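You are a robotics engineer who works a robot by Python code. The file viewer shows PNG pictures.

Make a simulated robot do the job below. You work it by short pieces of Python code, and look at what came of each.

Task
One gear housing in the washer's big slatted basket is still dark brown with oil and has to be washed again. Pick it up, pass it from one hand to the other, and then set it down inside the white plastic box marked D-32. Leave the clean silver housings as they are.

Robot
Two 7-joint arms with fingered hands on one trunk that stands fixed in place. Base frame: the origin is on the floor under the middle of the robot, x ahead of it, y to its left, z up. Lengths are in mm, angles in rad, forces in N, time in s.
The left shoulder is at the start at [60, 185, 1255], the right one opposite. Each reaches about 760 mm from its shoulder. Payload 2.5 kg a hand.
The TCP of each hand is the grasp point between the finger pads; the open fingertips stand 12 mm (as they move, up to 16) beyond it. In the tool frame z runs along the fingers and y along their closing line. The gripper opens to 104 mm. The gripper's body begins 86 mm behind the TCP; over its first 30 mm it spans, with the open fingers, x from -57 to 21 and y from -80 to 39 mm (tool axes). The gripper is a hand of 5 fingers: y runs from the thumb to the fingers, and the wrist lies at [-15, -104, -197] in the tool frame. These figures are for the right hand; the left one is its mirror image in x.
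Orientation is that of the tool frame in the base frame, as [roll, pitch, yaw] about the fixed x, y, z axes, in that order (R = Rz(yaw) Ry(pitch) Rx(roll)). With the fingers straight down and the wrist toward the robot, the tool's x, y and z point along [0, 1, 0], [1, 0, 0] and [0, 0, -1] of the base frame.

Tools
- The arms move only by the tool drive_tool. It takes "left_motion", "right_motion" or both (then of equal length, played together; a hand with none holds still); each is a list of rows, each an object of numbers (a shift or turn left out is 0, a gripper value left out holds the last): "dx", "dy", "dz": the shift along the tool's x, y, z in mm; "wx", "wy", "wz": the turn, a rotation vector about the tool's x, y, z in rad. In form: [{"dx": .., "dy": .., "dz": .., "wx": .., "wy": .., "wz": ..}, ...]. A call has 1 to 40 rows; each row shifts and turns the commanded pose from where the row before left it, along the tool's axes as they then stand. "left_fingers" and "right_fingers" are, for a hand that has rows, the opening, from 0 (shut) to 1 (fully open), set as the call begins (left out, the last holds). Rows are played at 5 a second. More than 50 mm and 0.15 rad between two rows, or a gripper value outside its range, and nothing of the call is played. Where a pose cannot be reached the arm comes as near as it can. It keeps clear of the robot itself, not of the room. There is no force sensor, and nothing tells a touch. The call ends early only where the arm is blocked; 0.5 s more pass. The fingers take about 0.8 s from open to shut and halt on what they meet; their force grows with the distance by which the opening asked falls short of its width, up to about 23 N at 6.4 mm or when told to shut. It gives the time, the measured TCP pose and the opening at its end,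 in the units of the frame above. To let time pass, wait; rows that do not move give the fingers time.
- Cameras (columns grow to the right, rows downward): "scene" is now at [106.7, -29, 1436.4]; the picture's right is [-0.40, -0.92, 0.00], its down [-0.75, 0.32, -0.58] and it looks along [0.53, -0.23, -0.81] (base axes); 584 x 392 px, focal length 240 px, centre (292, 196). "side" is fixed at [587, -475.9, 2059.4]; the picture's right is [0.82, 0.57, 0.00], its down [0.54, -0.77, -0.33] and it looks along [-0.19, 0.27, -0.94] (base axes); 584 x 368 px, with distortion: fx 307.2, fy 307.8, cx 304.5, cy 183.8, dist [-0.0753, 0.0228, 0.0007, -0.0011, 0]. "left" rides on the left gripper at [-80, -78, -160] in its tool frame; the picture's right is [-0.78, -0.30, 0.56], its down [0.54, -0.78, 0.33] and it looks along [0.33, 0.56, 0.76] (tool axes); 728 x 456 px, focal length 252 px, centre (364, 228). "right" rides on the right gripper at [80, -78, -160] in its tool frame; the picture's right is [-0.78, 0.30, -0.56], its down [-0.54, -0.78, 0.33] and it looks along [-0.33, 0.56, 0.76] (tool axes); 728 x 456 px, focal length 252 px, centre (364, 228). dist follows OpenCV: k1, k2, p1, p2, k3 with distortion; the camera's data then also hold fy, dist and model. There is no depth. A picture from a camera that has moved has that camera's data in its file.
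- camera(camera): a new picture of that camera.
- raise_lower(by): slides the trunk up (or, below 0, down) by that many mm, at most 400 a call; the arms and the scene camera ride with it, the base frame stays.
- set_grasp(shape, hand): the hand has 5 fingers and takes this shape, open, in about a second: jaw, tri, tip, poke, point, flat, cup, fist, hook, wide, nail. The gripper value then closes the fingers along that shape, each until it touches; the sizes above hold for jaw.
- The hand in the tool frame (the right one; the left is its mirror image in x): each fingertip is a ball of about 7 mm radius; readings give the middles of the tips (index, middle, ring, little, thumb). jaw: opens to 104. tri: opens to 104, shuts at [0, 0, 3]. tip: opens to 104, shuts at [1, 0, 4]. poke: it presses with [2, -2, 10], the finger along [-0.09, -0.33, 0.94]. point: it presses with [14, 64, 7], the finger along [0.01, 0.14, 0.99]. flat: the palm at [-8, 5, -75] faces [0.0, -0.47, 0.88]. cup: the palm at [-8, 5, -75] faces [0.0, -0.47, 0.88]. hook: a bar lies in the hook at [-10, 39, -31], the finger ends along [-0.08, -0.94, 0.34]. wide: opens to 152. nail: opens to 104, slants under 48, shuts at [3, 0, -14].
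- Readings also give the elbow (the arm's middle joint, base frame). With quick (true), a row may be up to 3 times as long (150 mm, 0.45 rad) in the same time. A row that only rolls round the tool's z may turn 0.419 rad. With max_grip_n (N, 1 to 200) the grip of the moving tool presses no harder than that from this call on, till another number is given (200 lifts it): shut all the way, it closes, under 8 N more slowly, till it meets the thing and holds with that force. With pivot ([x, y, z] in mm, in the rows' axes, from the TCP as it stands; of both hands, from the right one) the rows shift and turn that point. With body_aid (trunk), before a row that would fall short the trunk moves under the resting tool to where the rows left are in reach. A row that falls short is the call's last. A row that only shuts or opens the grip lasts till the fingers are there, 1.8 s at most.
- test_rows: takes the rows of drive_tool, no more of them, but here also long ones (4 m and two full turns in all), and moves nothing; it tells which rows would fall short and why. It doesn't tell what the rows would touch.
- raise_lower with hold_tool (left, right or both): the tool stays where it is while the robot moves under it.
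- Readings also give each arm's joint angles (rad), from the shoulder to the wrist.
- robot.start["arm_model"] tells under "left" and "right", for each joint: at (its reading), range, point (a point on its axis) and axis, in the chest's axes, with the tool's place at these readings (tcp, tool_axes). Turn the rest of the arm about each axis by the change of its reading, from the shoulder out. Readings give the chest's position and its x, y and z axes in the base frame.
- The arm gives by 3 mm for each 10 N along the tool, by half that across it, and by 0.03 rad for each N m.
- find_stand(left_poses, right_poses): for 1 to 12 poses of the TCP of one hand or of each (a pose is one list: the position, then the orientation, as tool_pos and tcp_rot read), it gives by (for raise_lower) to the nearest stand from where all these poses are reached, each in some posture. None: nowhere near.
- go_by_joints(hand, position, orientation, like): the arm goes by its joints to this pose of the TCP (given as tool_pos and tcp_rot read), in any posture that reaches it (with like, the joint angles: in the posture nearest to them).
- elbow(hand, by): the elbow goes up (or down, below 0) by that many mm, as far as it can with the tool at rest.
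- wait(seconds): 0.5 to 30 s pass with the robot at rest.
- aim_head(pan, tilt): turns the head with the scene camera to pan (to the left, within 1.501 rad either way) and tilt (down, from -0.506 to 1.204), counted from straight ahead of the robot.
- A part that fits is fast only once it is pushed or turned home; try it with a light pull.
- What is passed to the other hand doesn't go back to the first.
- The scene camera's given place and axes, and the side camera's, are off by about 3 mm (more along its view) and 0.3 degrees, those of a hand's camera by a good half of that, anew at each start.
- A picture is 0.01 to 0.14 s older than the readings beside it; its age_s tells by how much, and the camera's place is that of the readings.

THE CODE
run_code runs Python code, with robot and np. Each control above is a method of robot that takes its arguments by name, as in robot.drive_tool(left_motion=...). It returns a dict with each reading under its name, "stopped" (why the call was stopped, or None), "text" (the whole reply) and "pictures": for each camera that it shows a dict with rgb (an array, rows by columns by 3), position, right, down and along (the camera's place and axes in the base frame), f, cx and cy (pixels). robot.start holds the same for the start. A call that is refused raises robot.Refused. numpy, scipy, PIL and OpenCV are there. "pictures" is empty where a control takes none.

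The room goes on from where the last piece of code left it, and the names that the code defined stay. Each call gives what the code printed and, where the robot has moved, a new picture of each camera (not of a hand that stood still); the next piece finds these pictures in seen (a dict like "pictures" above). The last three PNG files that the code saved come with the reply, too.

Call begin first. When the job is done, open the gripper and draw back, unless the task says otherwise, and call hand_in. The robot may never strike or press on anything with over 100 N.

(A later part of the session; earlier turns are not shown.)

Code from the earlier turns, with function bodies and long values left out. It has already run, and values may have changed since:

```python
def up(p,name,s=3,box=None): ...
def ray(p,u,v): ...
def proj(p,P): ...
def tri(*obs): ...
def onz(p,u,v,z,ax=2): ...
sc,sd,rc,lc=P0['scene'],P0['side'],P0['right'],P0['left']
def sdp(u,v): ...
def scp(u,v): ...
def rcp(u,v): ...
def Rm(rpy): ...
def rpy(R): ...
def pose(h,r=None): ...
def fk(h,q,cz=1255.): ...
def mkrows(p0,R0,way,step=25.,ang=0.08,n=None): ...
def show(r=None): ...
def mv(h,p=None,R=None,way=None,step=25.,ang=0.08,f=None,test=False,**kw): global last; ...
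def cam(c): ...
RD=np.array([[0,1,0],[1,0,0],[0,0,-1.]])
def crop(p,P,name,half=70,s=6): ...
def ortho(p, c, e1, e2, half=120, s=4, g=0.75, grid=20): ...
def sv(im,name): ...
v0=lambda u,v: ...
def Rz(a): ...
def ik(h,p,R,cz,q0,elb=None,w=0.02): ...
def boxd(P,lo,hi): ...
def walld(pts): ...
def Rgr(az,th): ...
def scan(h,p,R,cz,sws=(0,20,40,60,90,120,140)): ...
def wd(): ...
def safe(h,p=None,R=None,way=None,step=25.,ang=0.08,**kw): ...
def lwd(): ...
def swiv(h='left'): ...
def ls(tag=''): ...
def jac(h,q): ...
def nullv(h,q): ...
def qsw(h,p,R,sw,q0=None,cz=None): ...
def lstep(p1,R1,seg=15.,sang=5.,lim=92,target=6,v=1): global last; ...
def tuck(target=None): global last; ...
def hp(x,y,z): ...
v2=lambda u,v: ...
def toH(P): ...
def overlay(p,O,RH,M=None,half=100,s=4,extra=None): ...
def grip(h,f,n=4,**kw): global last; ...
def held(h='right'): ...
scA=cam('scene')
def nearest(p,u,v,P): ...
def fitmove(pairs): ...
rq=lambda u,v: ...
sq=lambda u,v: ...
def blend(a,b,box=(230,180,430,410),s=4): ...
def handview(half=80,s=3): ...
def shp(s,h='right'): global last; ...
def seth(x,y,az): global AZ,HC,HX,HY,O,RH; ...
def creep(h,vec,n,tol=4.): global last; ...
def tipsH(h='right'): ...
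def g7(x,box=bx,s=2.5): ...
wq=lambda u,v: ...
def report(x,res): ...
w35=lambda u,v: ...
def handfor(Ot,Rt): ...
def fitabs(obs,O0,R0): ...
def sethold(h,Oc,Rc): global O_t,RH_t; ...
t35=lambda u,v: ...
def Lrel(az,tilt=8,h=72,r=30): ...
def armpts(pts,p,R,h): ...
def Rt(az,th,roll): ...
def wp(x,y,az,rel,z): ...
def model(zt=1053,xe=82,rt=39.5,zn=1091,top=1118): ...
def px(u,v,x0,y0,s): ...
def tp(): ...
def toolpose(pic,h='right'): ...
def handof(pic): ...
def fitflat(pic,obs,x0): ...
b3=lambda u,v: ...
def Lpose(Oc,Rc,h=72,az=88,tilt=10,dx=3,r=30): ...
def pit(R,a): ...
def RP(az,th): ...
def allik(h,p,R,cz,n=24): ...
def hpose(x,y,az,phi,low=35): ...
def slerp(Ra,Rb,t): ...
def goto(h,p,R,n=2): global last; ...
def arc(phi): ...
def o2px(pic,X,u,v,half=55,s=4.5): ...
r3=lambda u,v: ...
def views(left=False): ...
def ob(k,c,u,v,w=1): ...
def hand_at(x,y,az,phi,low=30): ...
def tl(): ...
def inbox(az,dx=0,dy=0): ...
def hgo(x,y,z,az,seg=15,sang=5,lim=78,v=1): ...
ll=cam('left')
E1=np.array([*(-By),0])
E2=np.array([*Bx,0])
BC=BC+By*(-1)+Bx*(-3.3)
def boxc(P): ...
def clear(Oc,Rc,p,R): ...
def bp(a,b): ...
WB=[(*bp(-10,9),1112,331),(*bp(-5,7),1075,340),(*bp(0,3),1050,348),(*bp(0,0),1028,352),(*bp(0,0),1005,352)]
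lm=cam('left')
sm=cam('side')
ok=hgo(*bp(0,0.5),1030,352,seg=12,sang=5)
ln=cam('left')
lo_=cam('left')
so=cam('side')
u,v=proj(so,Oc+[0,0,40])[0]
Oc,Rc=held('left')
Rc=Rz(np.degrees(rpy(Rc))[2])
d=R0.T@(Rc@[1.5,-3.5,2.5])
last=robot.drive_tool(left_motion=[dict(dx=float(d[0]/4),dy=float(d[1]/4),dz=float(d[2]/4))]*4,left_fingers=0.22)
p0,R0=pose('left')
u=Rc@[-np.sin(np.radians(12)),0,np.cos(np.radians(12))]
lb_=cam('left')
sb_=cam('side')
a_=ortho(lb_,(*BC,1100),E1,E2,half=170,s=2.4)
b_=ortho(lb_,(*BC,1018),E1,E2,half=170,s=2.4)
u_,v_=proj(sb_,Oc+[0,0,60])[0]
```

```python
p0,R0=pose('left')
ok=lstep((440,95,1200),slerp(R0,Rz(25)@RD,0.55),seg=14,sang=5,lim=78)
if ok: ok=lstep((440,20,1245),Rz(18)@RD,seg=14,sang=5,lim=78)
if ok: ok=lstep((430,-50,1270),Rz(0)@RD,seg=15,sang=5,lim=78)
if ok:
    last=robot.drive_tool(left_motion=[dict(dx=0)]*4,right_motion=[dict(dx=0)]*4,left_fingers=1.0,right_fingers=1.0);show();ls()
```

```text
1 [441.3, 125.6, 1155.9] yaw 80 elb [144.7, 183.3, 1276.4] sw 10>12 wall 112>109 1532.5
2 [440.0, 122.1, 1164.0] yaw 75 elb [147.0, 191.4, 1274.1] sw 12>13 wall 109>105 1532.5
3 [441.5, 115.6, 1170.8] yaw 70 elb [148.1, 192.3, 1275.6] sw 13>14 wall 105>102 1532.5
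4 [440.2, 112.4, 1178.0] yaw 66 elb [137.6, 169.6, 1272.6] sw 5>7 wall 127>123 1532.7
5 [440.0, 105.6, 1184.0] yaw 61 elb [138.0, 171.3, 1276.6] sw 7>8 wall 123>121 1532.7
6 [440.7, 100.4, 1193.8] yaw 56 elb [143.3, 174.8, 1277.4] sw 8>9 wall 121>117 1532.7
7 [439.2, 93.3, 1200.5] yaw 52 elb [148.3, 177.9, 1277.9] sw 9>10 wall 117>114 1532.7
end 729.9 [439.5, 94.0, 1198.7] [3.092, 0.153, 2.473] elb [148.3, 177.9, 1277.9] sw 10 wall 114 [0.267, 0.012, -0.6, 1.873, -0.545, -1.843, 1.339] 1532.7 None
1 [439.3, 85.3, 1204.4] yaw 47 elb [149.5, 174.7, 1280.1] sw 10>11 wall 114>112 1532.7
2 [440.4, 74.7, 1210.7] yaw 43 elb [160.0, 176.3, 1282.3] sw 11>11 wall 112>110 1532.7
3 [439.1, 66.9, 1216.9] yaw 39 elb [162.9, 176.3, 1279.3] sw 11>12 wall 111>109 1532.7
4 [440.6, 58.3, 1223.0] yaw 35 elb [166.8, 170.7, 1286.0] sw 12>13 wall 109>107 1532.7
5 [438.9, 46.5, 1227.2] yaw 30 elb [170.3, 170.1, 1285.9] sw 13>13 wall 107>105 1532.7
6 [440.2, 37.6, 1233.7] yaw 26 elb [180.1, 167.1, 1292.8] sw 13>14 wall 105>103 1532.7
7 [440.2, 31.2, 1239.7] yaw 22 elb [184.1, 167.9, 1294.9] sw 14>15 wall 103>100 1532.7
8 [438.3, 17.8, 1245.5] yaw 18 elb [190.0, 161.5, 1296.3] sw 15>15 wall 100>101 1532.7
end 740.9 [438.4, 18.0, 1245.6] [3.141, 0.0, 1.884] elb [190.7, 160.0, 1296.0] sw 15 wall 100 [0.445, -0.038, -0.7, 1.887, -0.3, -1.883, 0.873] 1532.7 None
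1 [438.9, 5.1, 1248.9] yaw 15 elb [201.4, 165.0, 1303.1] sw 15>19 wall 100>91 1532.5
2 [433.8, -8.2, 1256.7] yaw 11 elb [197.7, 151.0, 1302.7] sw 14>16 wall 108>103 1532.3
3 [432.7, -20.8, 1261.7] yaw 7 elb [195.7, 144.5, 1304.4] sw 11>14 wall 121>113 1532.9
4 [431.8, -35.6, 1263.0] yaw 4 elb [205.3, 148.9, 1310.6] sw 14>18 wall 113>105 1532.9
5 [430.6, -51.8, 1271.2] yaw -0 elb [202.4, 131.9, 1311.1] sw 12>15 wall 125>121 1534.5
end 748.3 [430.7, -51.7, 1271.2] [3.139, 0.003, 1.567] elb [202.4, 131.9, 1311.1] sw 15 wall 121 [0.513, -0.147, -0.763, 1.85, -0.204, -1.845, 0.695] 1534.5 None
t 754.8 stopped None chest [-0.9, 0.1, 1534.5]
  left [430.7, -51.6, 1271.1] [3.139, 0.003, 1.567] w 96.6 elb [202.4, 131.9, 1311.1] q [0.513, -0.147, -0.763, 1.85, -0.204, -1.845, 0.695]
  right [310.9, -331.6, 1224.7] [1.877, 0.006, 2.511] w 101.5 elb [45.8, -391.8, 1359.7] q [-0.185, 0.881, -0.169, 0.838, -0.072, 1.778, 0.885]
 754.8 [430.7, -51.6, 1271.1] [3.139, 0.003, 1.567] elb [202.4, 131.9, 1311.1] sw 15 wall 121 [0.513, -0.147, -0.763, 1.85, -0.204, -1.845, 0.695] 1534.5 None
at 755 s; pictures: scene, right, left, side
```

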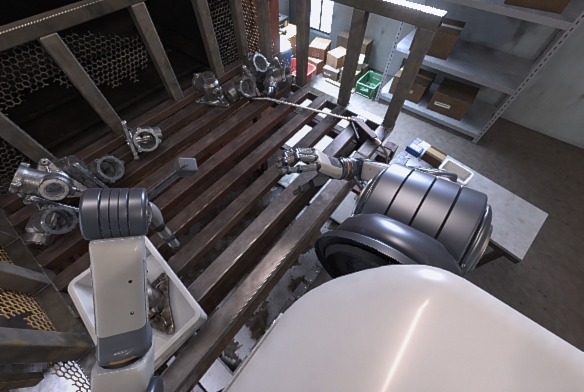

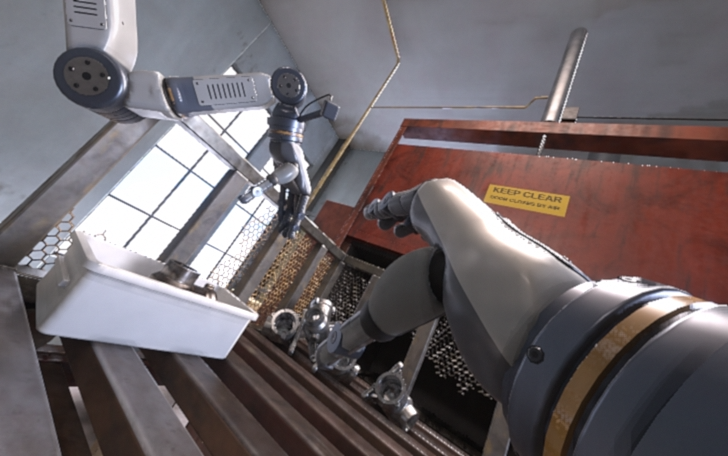

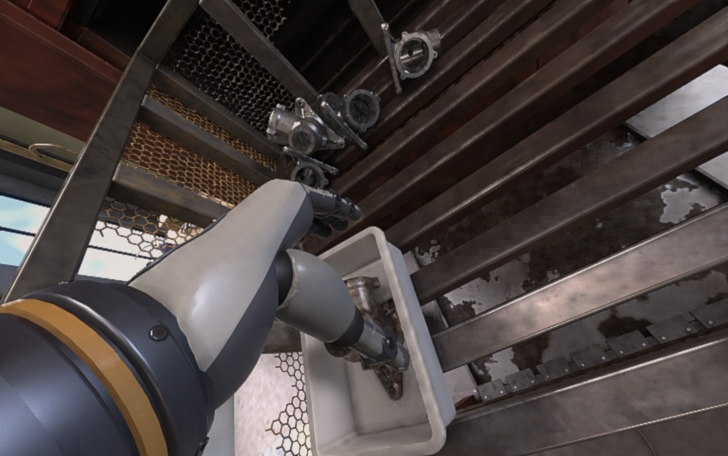

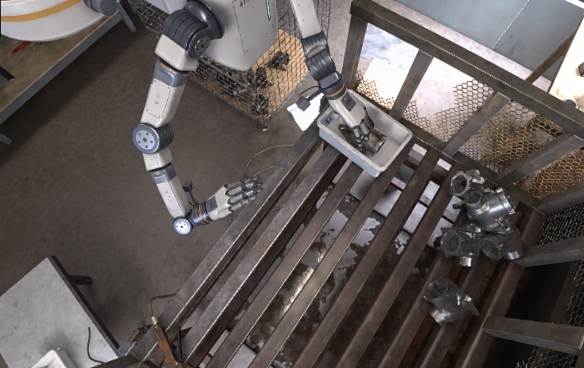

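```python
from PIL import Image
r = robot.wait(seconds=2)
print(r['text'][:1500])
s_now = robot.camera(camera='side')['pictures']['side']
c_now = robot.camera(camera='scene')['pictures']['scene']
s0 = robot.start['pictures']['side']
a = Image.fromarray(np.asarray(s0['rgb']).astype('uint8'))
b = Image.fromarray(np.asarray(s_now['rgb']).astype('uint8'))
W,H = a.size
im = Image.new('RGB',(W*2,H*4))
im.paste(a.resize((W*2,H*2),Image.LANCZOS),(0,0))
im.paste(b.resize((W*2,H*2),Image.LANCZOS),(0,H*2))
im.save('final_side_cmp.png')
c = Image.fromarray(np.asarray(c_now['rgb']).astype('uint8'))
c.resize((c.size[0]*2,c.size[1]*2),Image.LANCZOS).save('final_scene.png')
```

```text
clock: 758.9
left_tool_pos: [430.7, -51.6, 1271.1]
left_tcp_rot: [3.139, 0.003, 1.567]
left_width: 96.6
left_shape: jaw
left_fingertips: [[-5.4, 59.1, 2.2], [11.3, 58.5, 3.8], [27.0, 60.2, 0.6], [42.9, 57.5, -18.8], [0.1, -59.7, 1.6]]
left_joint angles: [0.513, -0.147, -0.763, 1.85, -0.204, -1.845, 0.695]
left_elbow: [202.4, 131.9, 1311.1]
right_tool_pos: [310.8, -331.5, 1224.5]
right_tcp_rot: [1.875, 0.005, 2.511]
right_width: 101.5
right_shape: jaw
right_fingertips: [[6.1, 59.6, 3.0], [-10.7, 59.4, 3.7], [-27.7, 58.9, -0.4], [-42.9, 57.1, -19.4], [0.5, -59.6, 2.2]]
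right_joint angles: [-0.187, 0.881, -0.169, 0.838, -0.072, 1.778, 0.885]
right_elbow: [45.8, -391.8, 1359.7]
trunk travel left (down, up): [-928.0, 12.0]
chest position: [-0.9, 0.1, 1534.5]
chest axes: [[1.0, 0.0, 0.0], [0.0, 1.0, 0.0], [0.0, 0.0, 1.0]]
head pan, tilt: [-0.899, 0.998]
at 759 s; pictures: scene, side, final_side_cmp.png, final_scene.png
```

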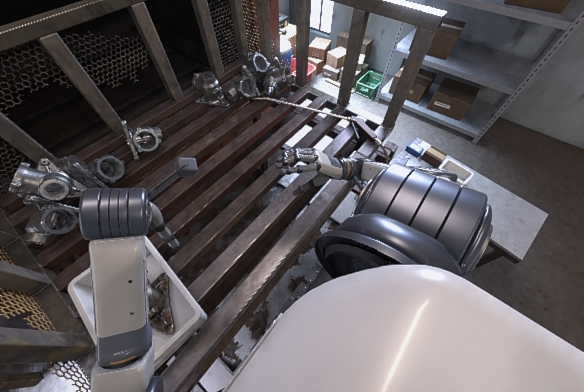

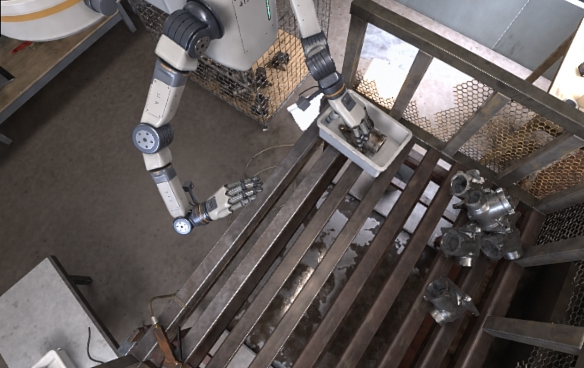

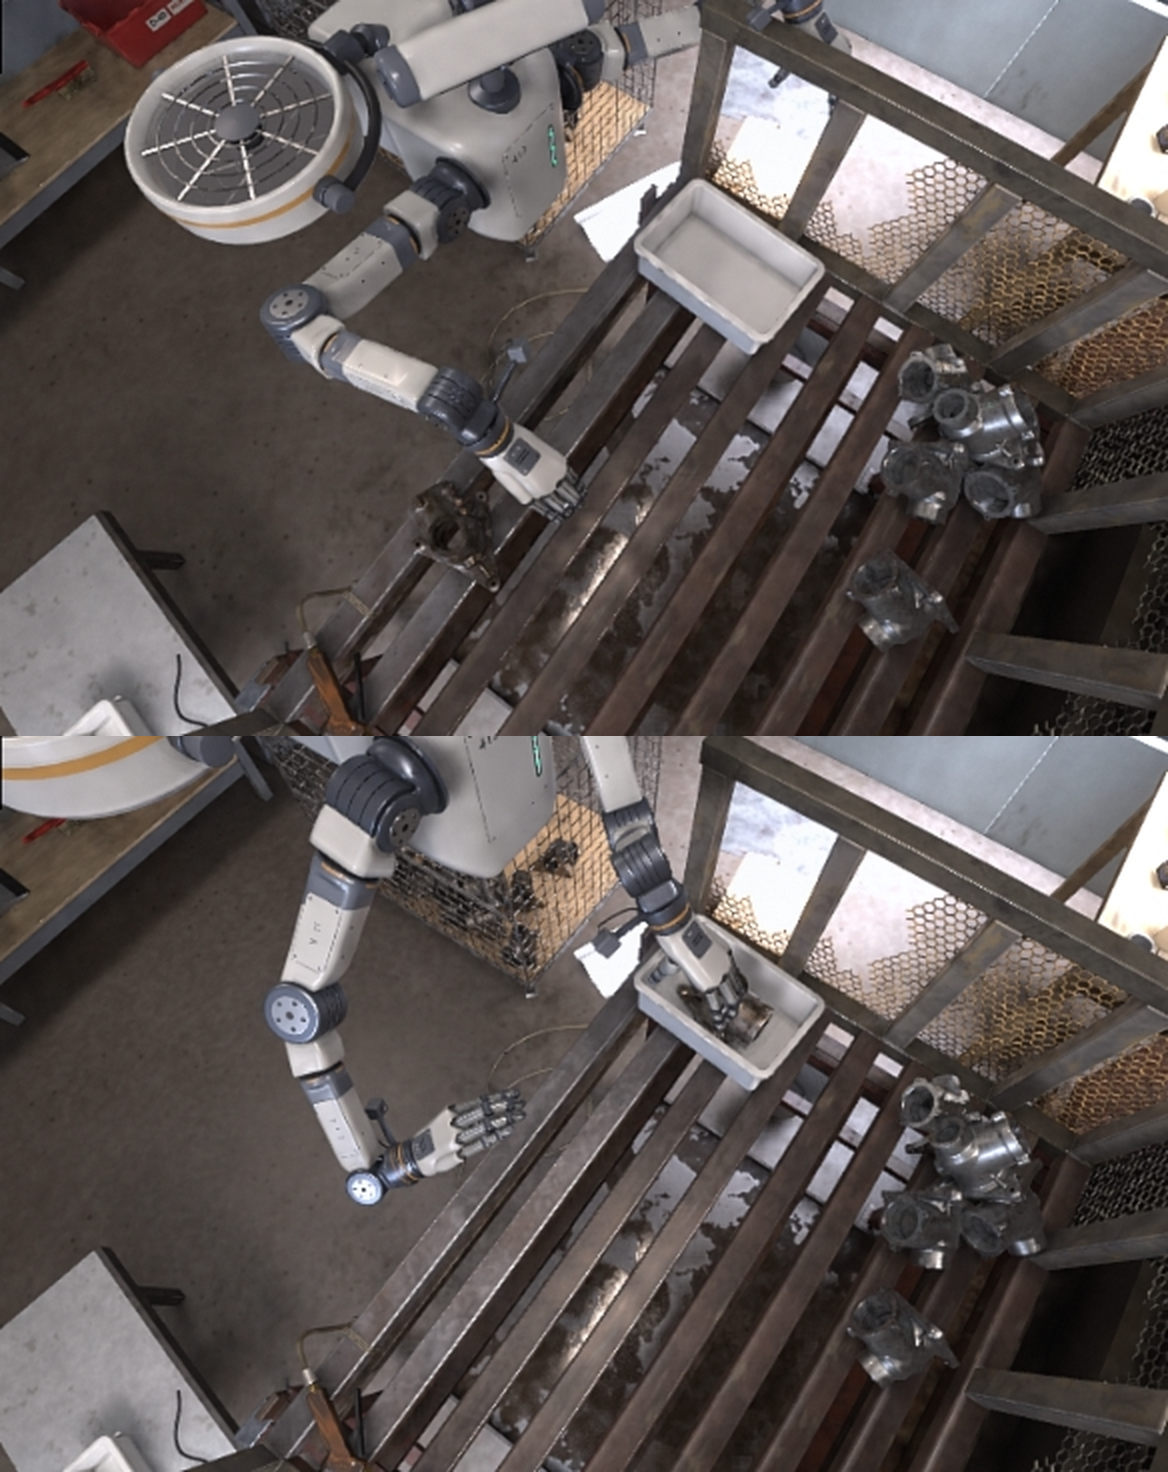

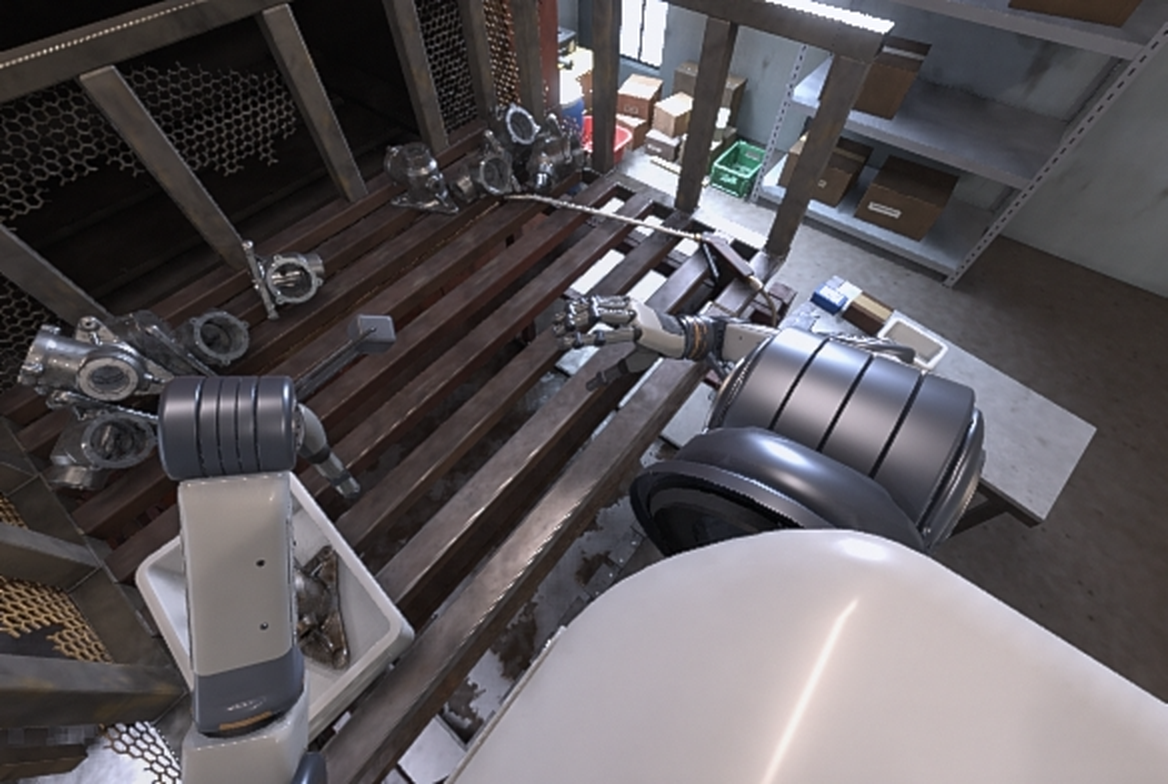

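```python
def crop(img,box,k=5):
    im=Image.fromarray(np.asarray(img['rgb']).astype('uint8')).crop(box)
    return im.resize((im.size[0]*k,im.size[1]*k),Image.LANCZOS)
box=(410,160,540,335)
ims=[crop(s0,box),crop(s_now,box)]
try:
    ims.insert(1,crop(sd,box))
except Exception as e:
    print(e)
w,h=ims[0].size
im=Image.new('RGB',(w*len(ims),h))
for i,x in enumerate(ims): im.paste(x,(i*w,0))
im.save('cmp_cluster.png')
for k in ('position','right','down','along'):
    print(k,s0.get(k),s_now.get(k))
```

```text
position [ 587.  -475.9 2059.4] [ 587.  -475.9 2059.4]
right [0.8185 0.5745 0.    ] [0.8185 0.5745 0.    ]
down [ 0.5415 -0.7714 -0.3342] [ 0.5415 -0.7714 -0.3342]
along [-0.192   0.2735 -0.9425] [-0.192   0.2735 -0.9425]
at 759 s; pictures: cmp_cluster.png
```

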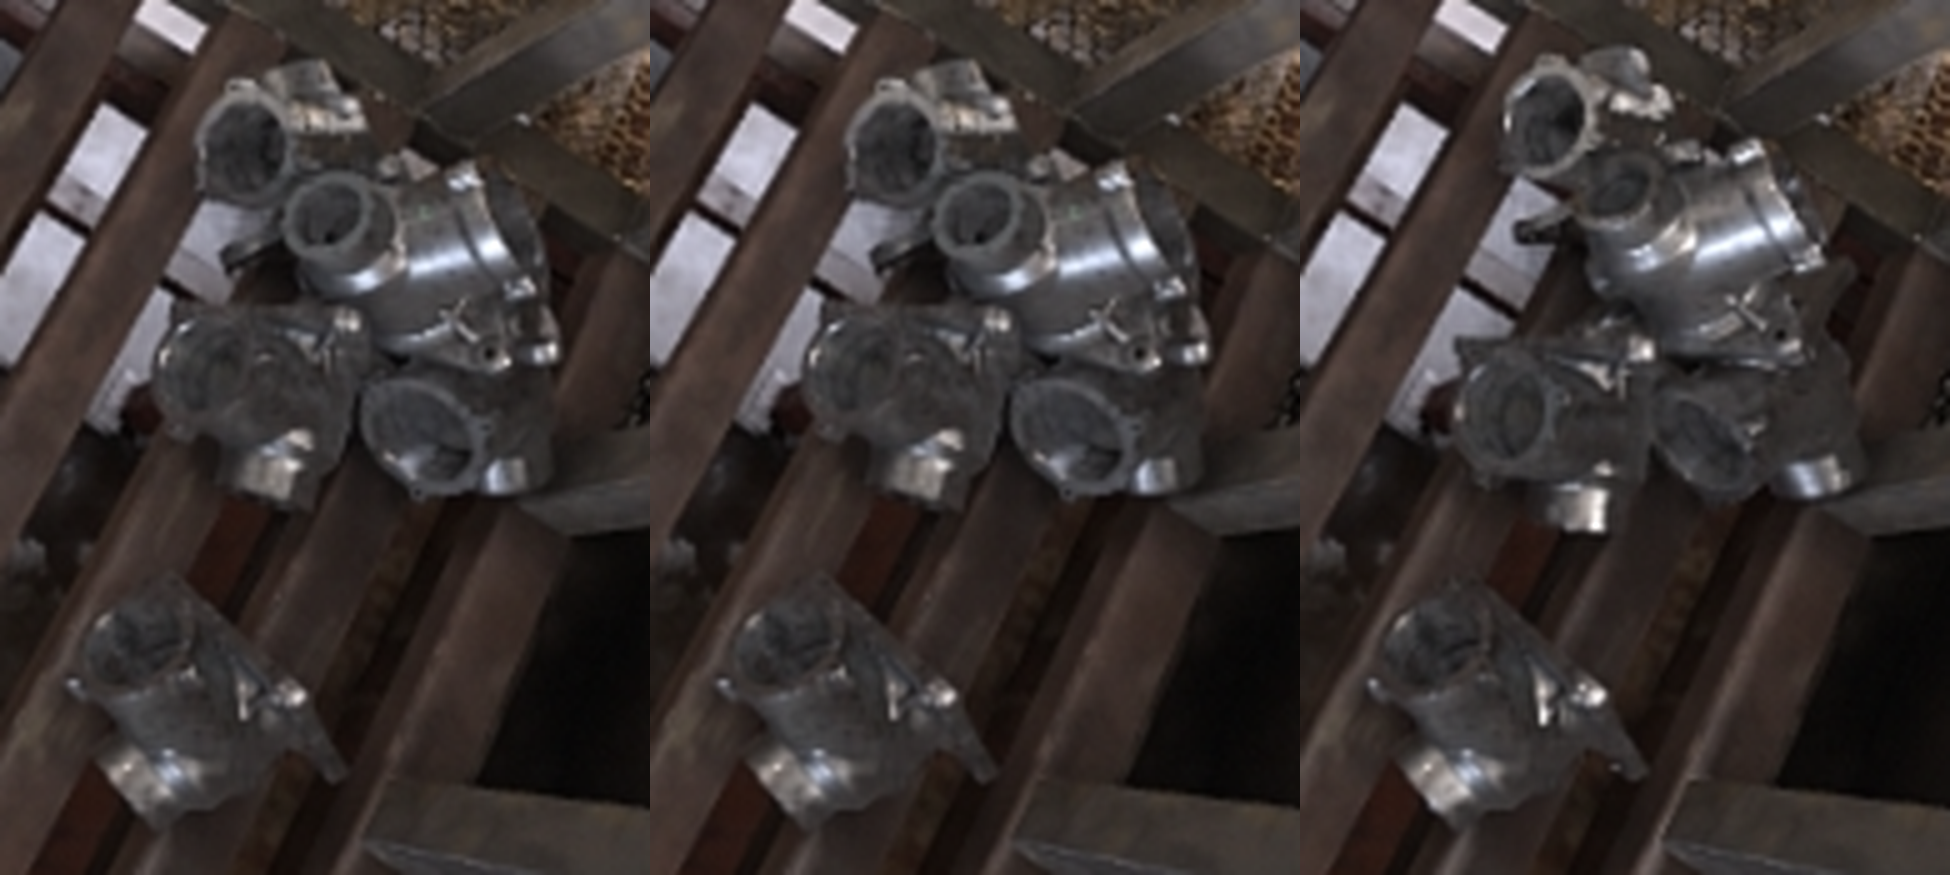

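```python
import glob, os, time
def ispic(v):
    return isinstance(v,dict) and 'rgb' in v and 'position' in v
found=[]
def walk(name,v,d=0):
    if ispic(v):
        found.append((name,v)); return
    if d>3: return
    if isinstance(v,dict):
        for k,x in v.items():
            if isinstance(x,(dict,list,tuple)): walk(f"{name}[{k!r}]",x,d+1)
    elif isinstance(v,(list,tuple)) and len(v)<500:
        for i,x in enumerate(v):
            if isinstance(x,(dict,list,tuple)): walk(f"{name}[{i}]",x,d+1)
for n,v in list(globals().items()):
    if n.startswith('__') or n in('found',): continue
    walk(n,v)
sides=[(n,v) for n,v in found if np.asarray(v['rgb']).shape[:2]==(368,584)]
scenes=[(n,v) for n,v in found if np.asarray(v['rgb']).shape[:2]==(392,584)]
print(len(found),len(sides),len(scenes))
def reg(v): return np.asarray(v['rgb']).astype(float)[165:270,440:530].mean(2)
import cv2
def nrm(x):
    x=cv2.GaussianBlur(x,(0,0),1); return (x-x.mean())/x.std()
A=nrm(reg(s0));B=nrm(reg(s_now))
for n,v in sides:
    X=nrm(reg(v)); print(n, round((X*A).mean(),3), round((X*B).mean(),3), [k for k in v.keys() if k not in('rgb',)] if n==sides[0][0] else '')
print([ (n,np.round(v['position']).tolist(),np.round(v['along'],2).tolist()) for n,v in scenes])
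fs=sorted(glob.glob('*.png'),key=os.path.getmtime)
print(os.getcwd(),len(fs),fs)
```

```text
162 21 19
seen['side'] 0.595 1.0 ['position', 'right', 'down', 'along', 'f', 'cx', 'cy', 'fy', 'dist', 'model', 'age_s']
S['pictures']['side'] 1.0 0.595 
P0['side'] 1.0 0.595 
sd 1.0 0.595 
P1['side'] 0.979 0.589 
V['s'][0] 0.594 0.998 
sdA 0.978 0.598 
sdB 0.978 0.602 
s0 1.0 0.595 
s_0 0.961 0.638 
s_1 0.937 0.651 
sd2 1.0 0.595 
sdC 0.81 0.795 
s2 0.785 0.818 
s5 0.818 0.791 
s7 0.747 0.856 
sl 0.594 0.998 
sm 0.594 0.998 
so 0.595 0.998 
sb_ 0.593 0.999 
s_now 0.595 1.0 
[("seen['scene']", [83.0, -54.0, 1712.0], [0.34, -0.42, -0.84]), ("S['pictures']['scene']", [107.0, -29.0, 1436.0], [0.53, -0.23, -0.81]), ("P0['scene']", [107.0, -29.0, 1436.0], [0.53, -0.23, -0.81]), ('sc', [107.0, -29.0, 1436.0], [0.53, -0.23, -0.81]), ('L', [110.0, 59.0, 1474.0], [0.67, 0.57, -0.48]), ('F', [133.0, -0.0, 1492.0], [0.96, -0.0, -0.3]), ('L2', [105.0, 55.0, 1664.0], [0.58, 0.49, -0.64]), ("P1['scene']", [105.0, 55.0, 1664.0], [0.58, 0.49, -0.64]), ("V['h'][0]", [85.0, -54.0, 1712.0], [0.34, -0.42, -0.84]), ('scA', [84.0, -56.0, 1710.0], [0.34, -0.42, -0.84]), ('h2', [84.0, -56.0, 1711.0], [0.34, -0.42, -0.84]), ('h5', [84.0, -55.0, 1710.0], [0.34, -0.42, -0.84]), ('h7', [84.0, -55.0, 1710.0], [0.34, -0.42, -0.84]), ('h12', [83.0, -55.0, 1711.0], [0.34, -0.42, -0.84]), ('h1', [85.0, -55.0, 1710.0], [0.34, -0.42, -0.84]), ('hj', [84.0, -55.0, 1710.0], [0.34, -0.42, -0.84]), ('hl', [85.0, -54.0, 1712.0], [0.34, -0.42, -0.84]), ('hm', [85.0, -54.0, 1711.0], [0.34, -0.42, -0.84]), ('c_now', [83.0, -54.0, 1712.0], [0.34, -0.42, -0.84])]
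/workdir/runs/start0 17 ['f.png', 'c.png', 'a.png', 'scene_now.png', 'side_now.png', 'right_now.png', 'ov.png', 'l.png', 'b.png', 'r.png', 'h.png', 'b2.png', 'o.png', 's.png', 'final_side_cmp.png', 'final_scene.png', 'cmp_cluster.png']
at 759 s; pictures: none, as the robot has not moved
```

```python
from PIL import ImageDraw
names=['sd','sdA','s_0','s_1','s5','sdC','s2','s7','sl','sb_','s_now']
box=(435,160,530,275)
k=4
w,h=(box[2]-box[0])*k,(box[3]-box[1])*k
im=Image.new('RGB',(w*4,h*3))
for i,n in enumerate(names):
    x=crop(globals()[n],box,k); ImageDraw.Draw(x).text((4,4),n,fill=(255,255,0)); im.paste(x,((i%4)*w,(i//4)*h))
im.save('seq.png')
im=Image.new('RGB',(584*3,368*3))
for i,n in enumerate(['sdA','s_0','s_1','s5','sdC','s2','s7','sl','sb_']):
    x=Image.fromarray(np.asarray(globals()[n]['rgb']).astype('uint8')); ImageDraw.Draw(x).text((4,4),n,fill=(255,255,0)); im.paste(x,((i%3)*584,(i//3)*368))
im.save('seq_full.png')
```

```text
at 759 s; pictures: seq.png, seq_full.png
```

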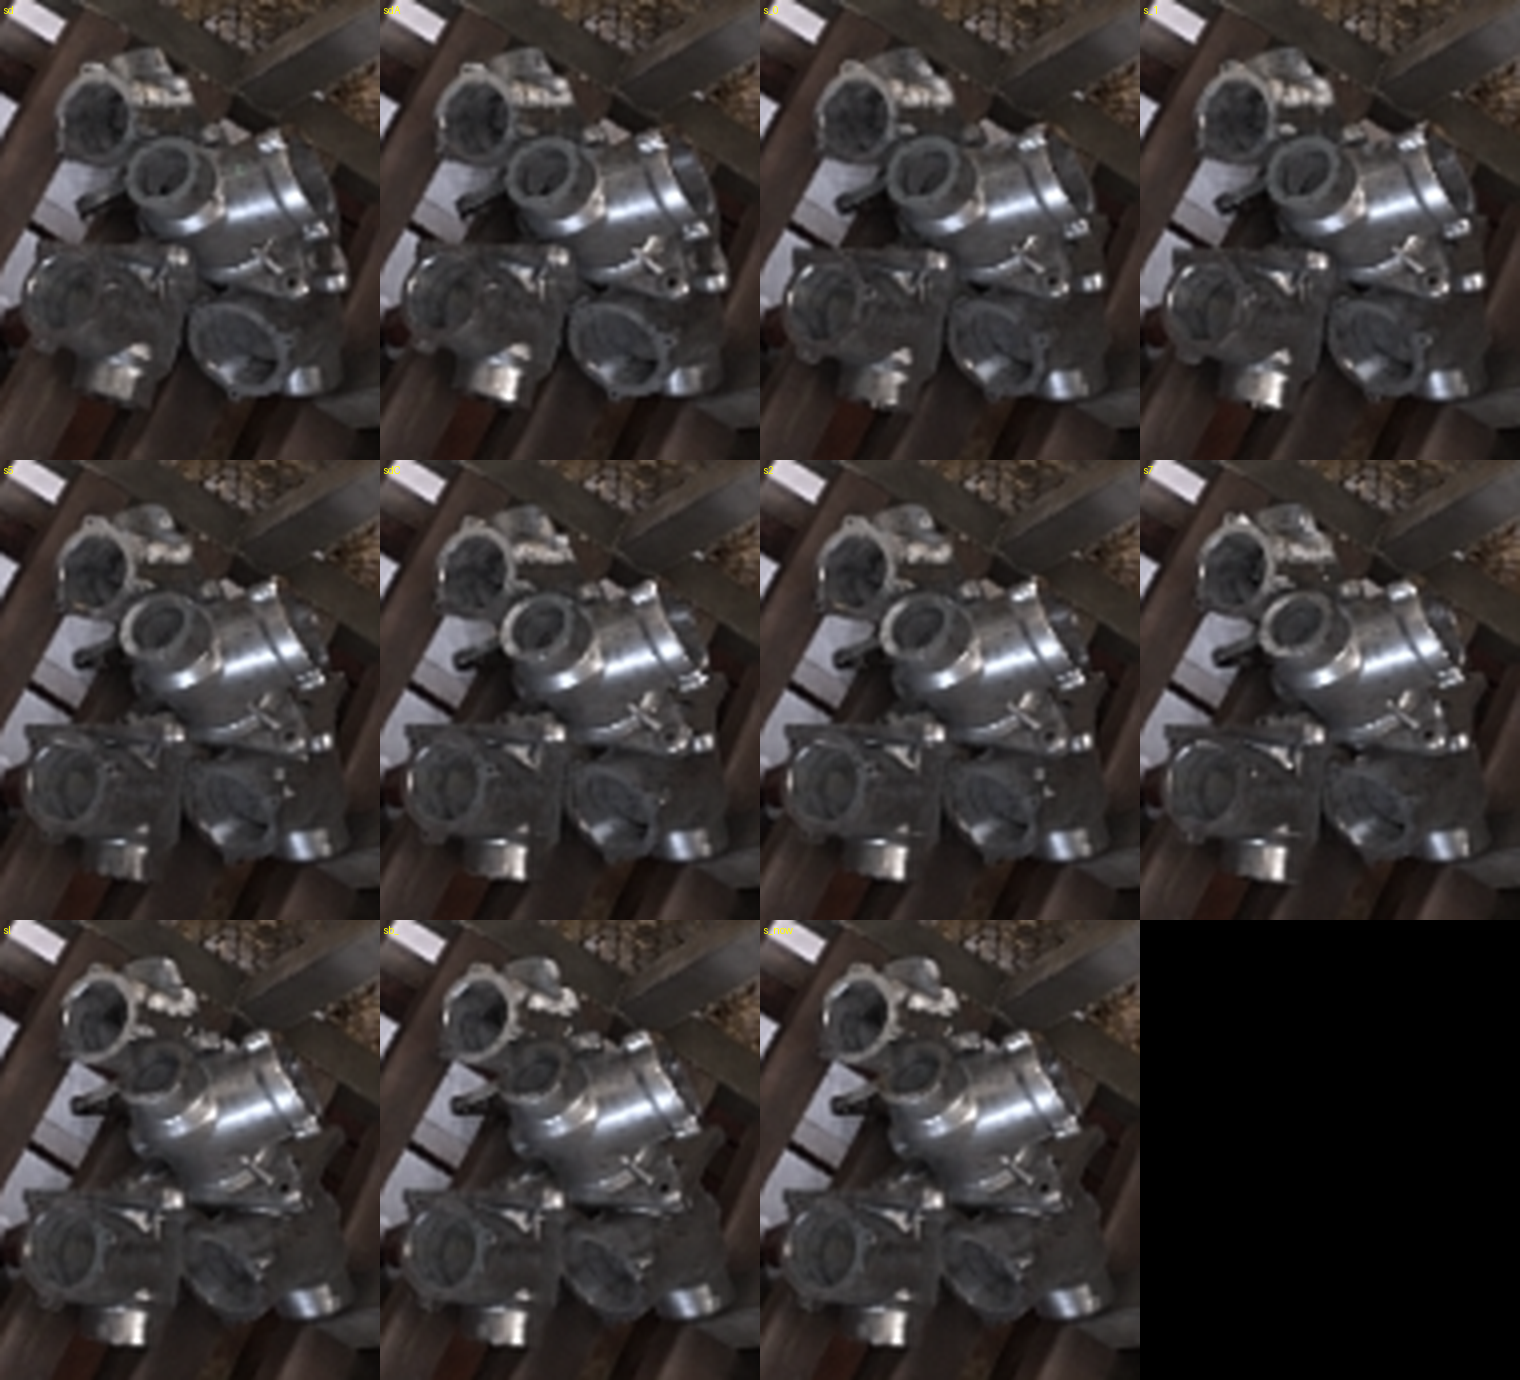

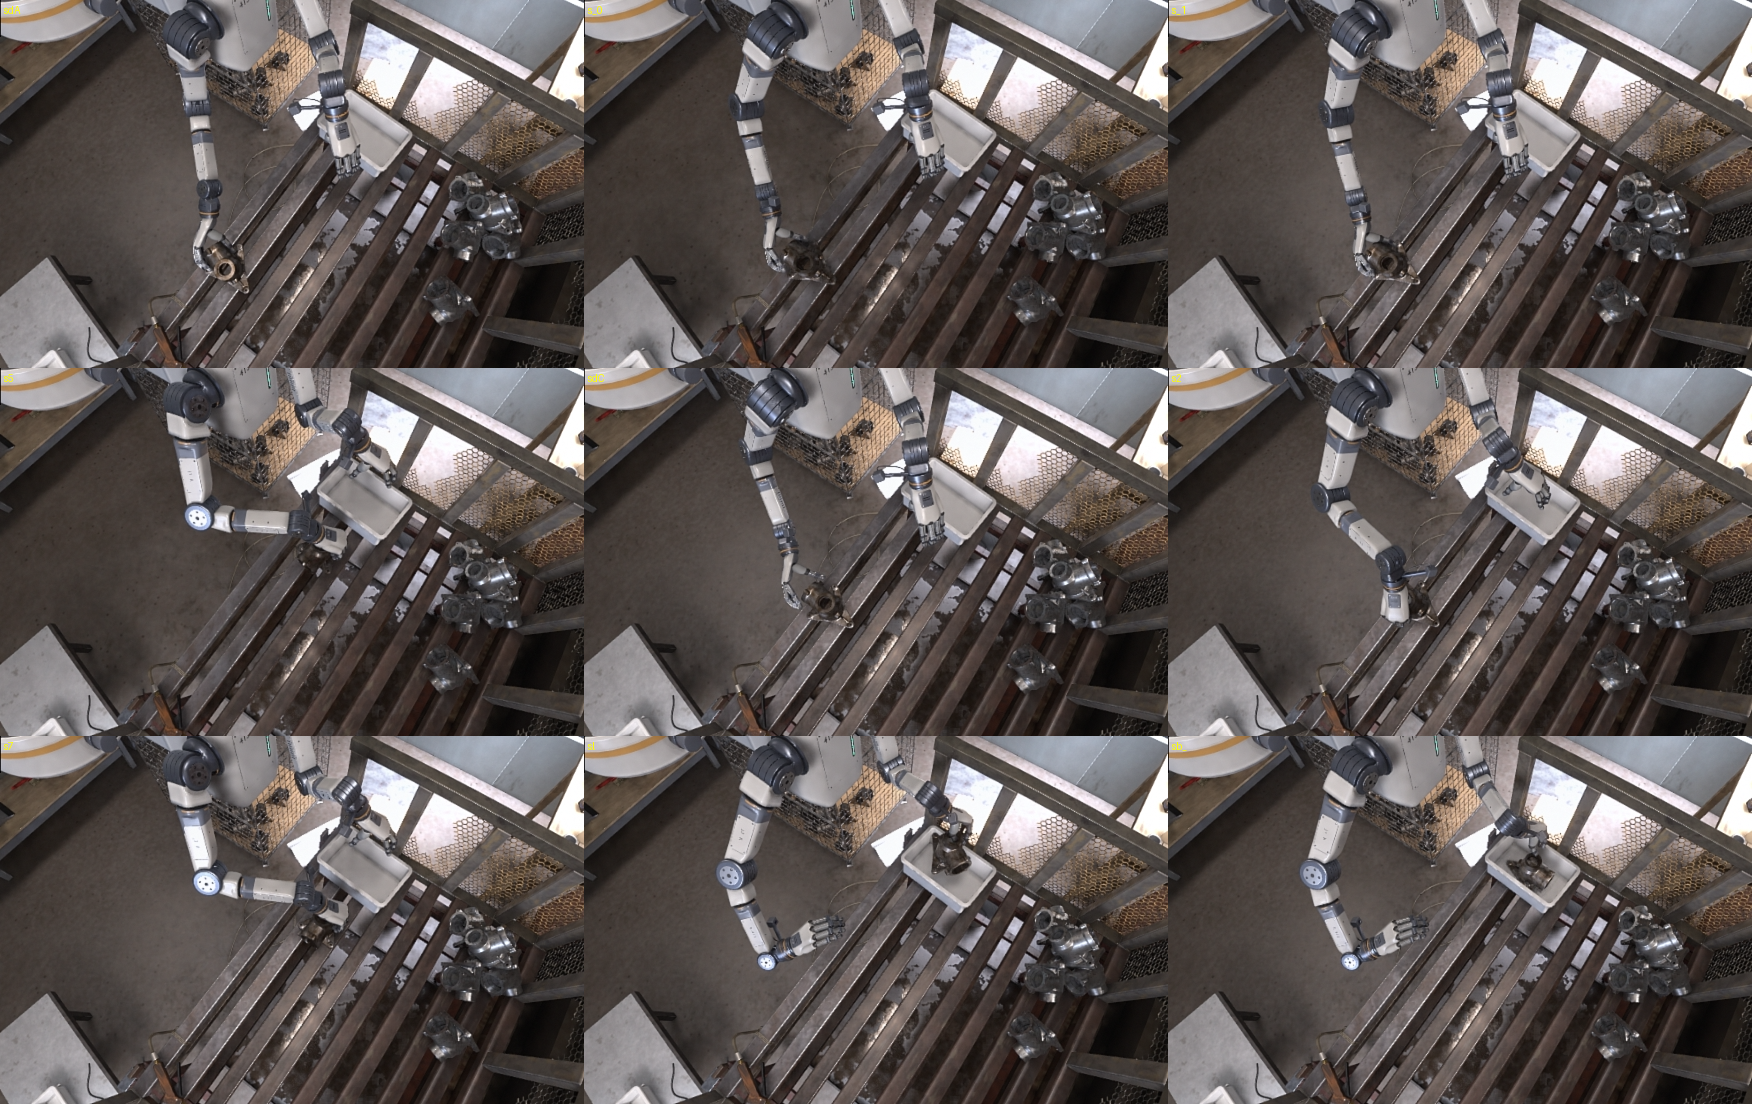

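```python
def ray(p,u,v):
    K=np.array([[p['f'],0,p['cx']],[0,p.get('fy',p['f']),p['cy']],[0,0,1.]])
    x,y=cv2.undistortPoints(np.array([[[u,v]]],float),K,np.array(p['dist'],float))[0,0]
    return np.array(p['along'])+x*np.array(p['right'])+y*np.array(p['down'])
def onz(p,u,v,z):
    d=ray(p,u,v);o=np.array(p['position']);return o+d*(z-o[2])/d[2]
pts={'top tube':((163,178),(160,150)),'top lug':((290,285),(286,268)),'far neck':((97,118),(98,96)),'near neck':((62,300),(65,330)),'near tube':((115,385),(118,410)),'right neck':((238,348),(226,350)),'right tube':((305,380),(312,383))}
for n,(a,b) in pts.items():
    for z in (1080,):
        A_=onz(s0,435+a[0]/4,160+a[1]/4,z);B_=onz(s0,435+b[0]/4,160+b[1]/4,z)
        print(n,np.round(A_),round(float(np.linalg.norm(A_-B_))))
ims=[crop(scA,(170,35,400,185),4),crop(c_now,(170,35,400,185),4)]
w,h=ims[0].size
im=Image.new('RGB',(w*2,h+520))
for i,x in enumerate(ims): im.paste(x,(i*w,0))
for i,p in enumerate((s0,s_now)): im.paste(crop(p,(305,80,425,184),5),(i*w,h))
im.save('cmp2.png')
```

```text
top tube [ 904.   81. 1080.] 25
top lug [1033.   59. 1080.] 14
far neck [ 834.   96. 1080.] 20
near neck [ 878.  -63. 1080.] 24
near tube [ 944. -100. 1080.] 20
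right neck [1017.  -15. 1080.] 11
right tube [1075.   -7. 1080.] 6
at 759 s; pictures: cmp2.png
```

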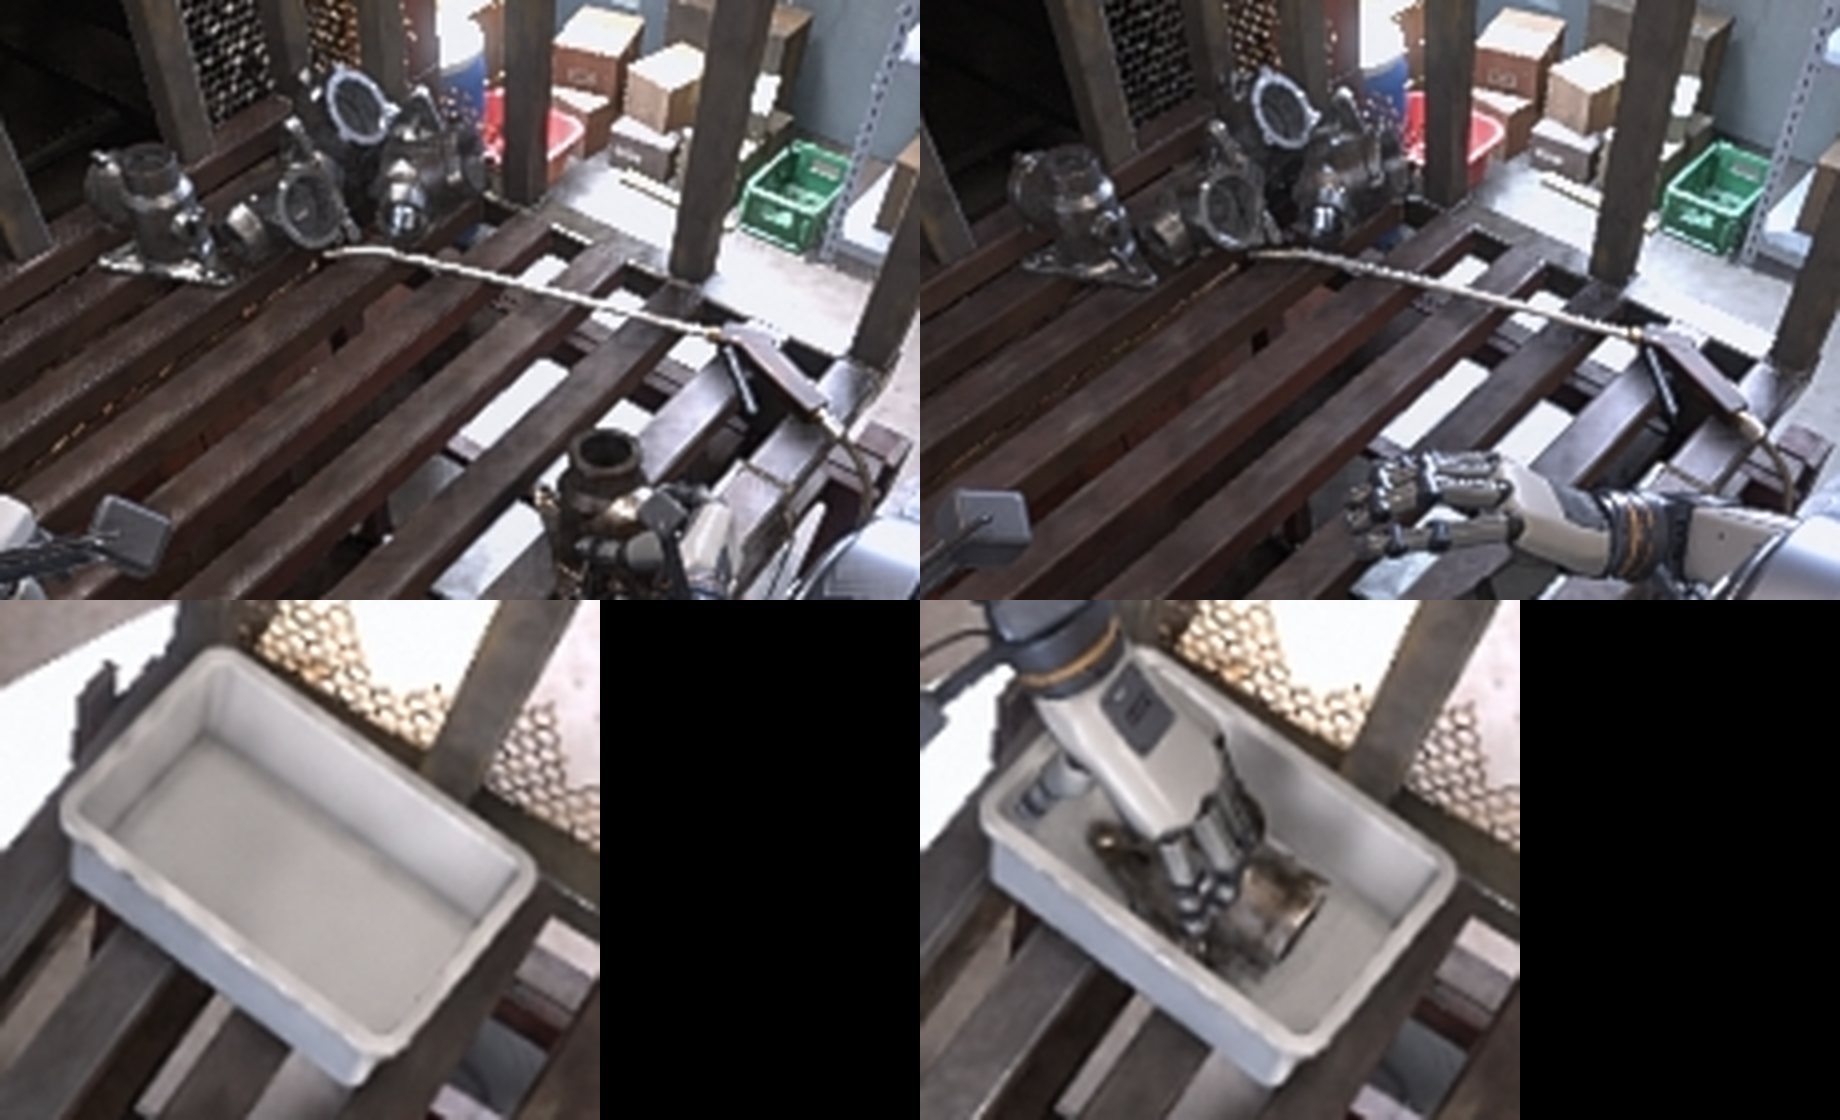

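Request:
hand_in()

```text
Handed in.
```

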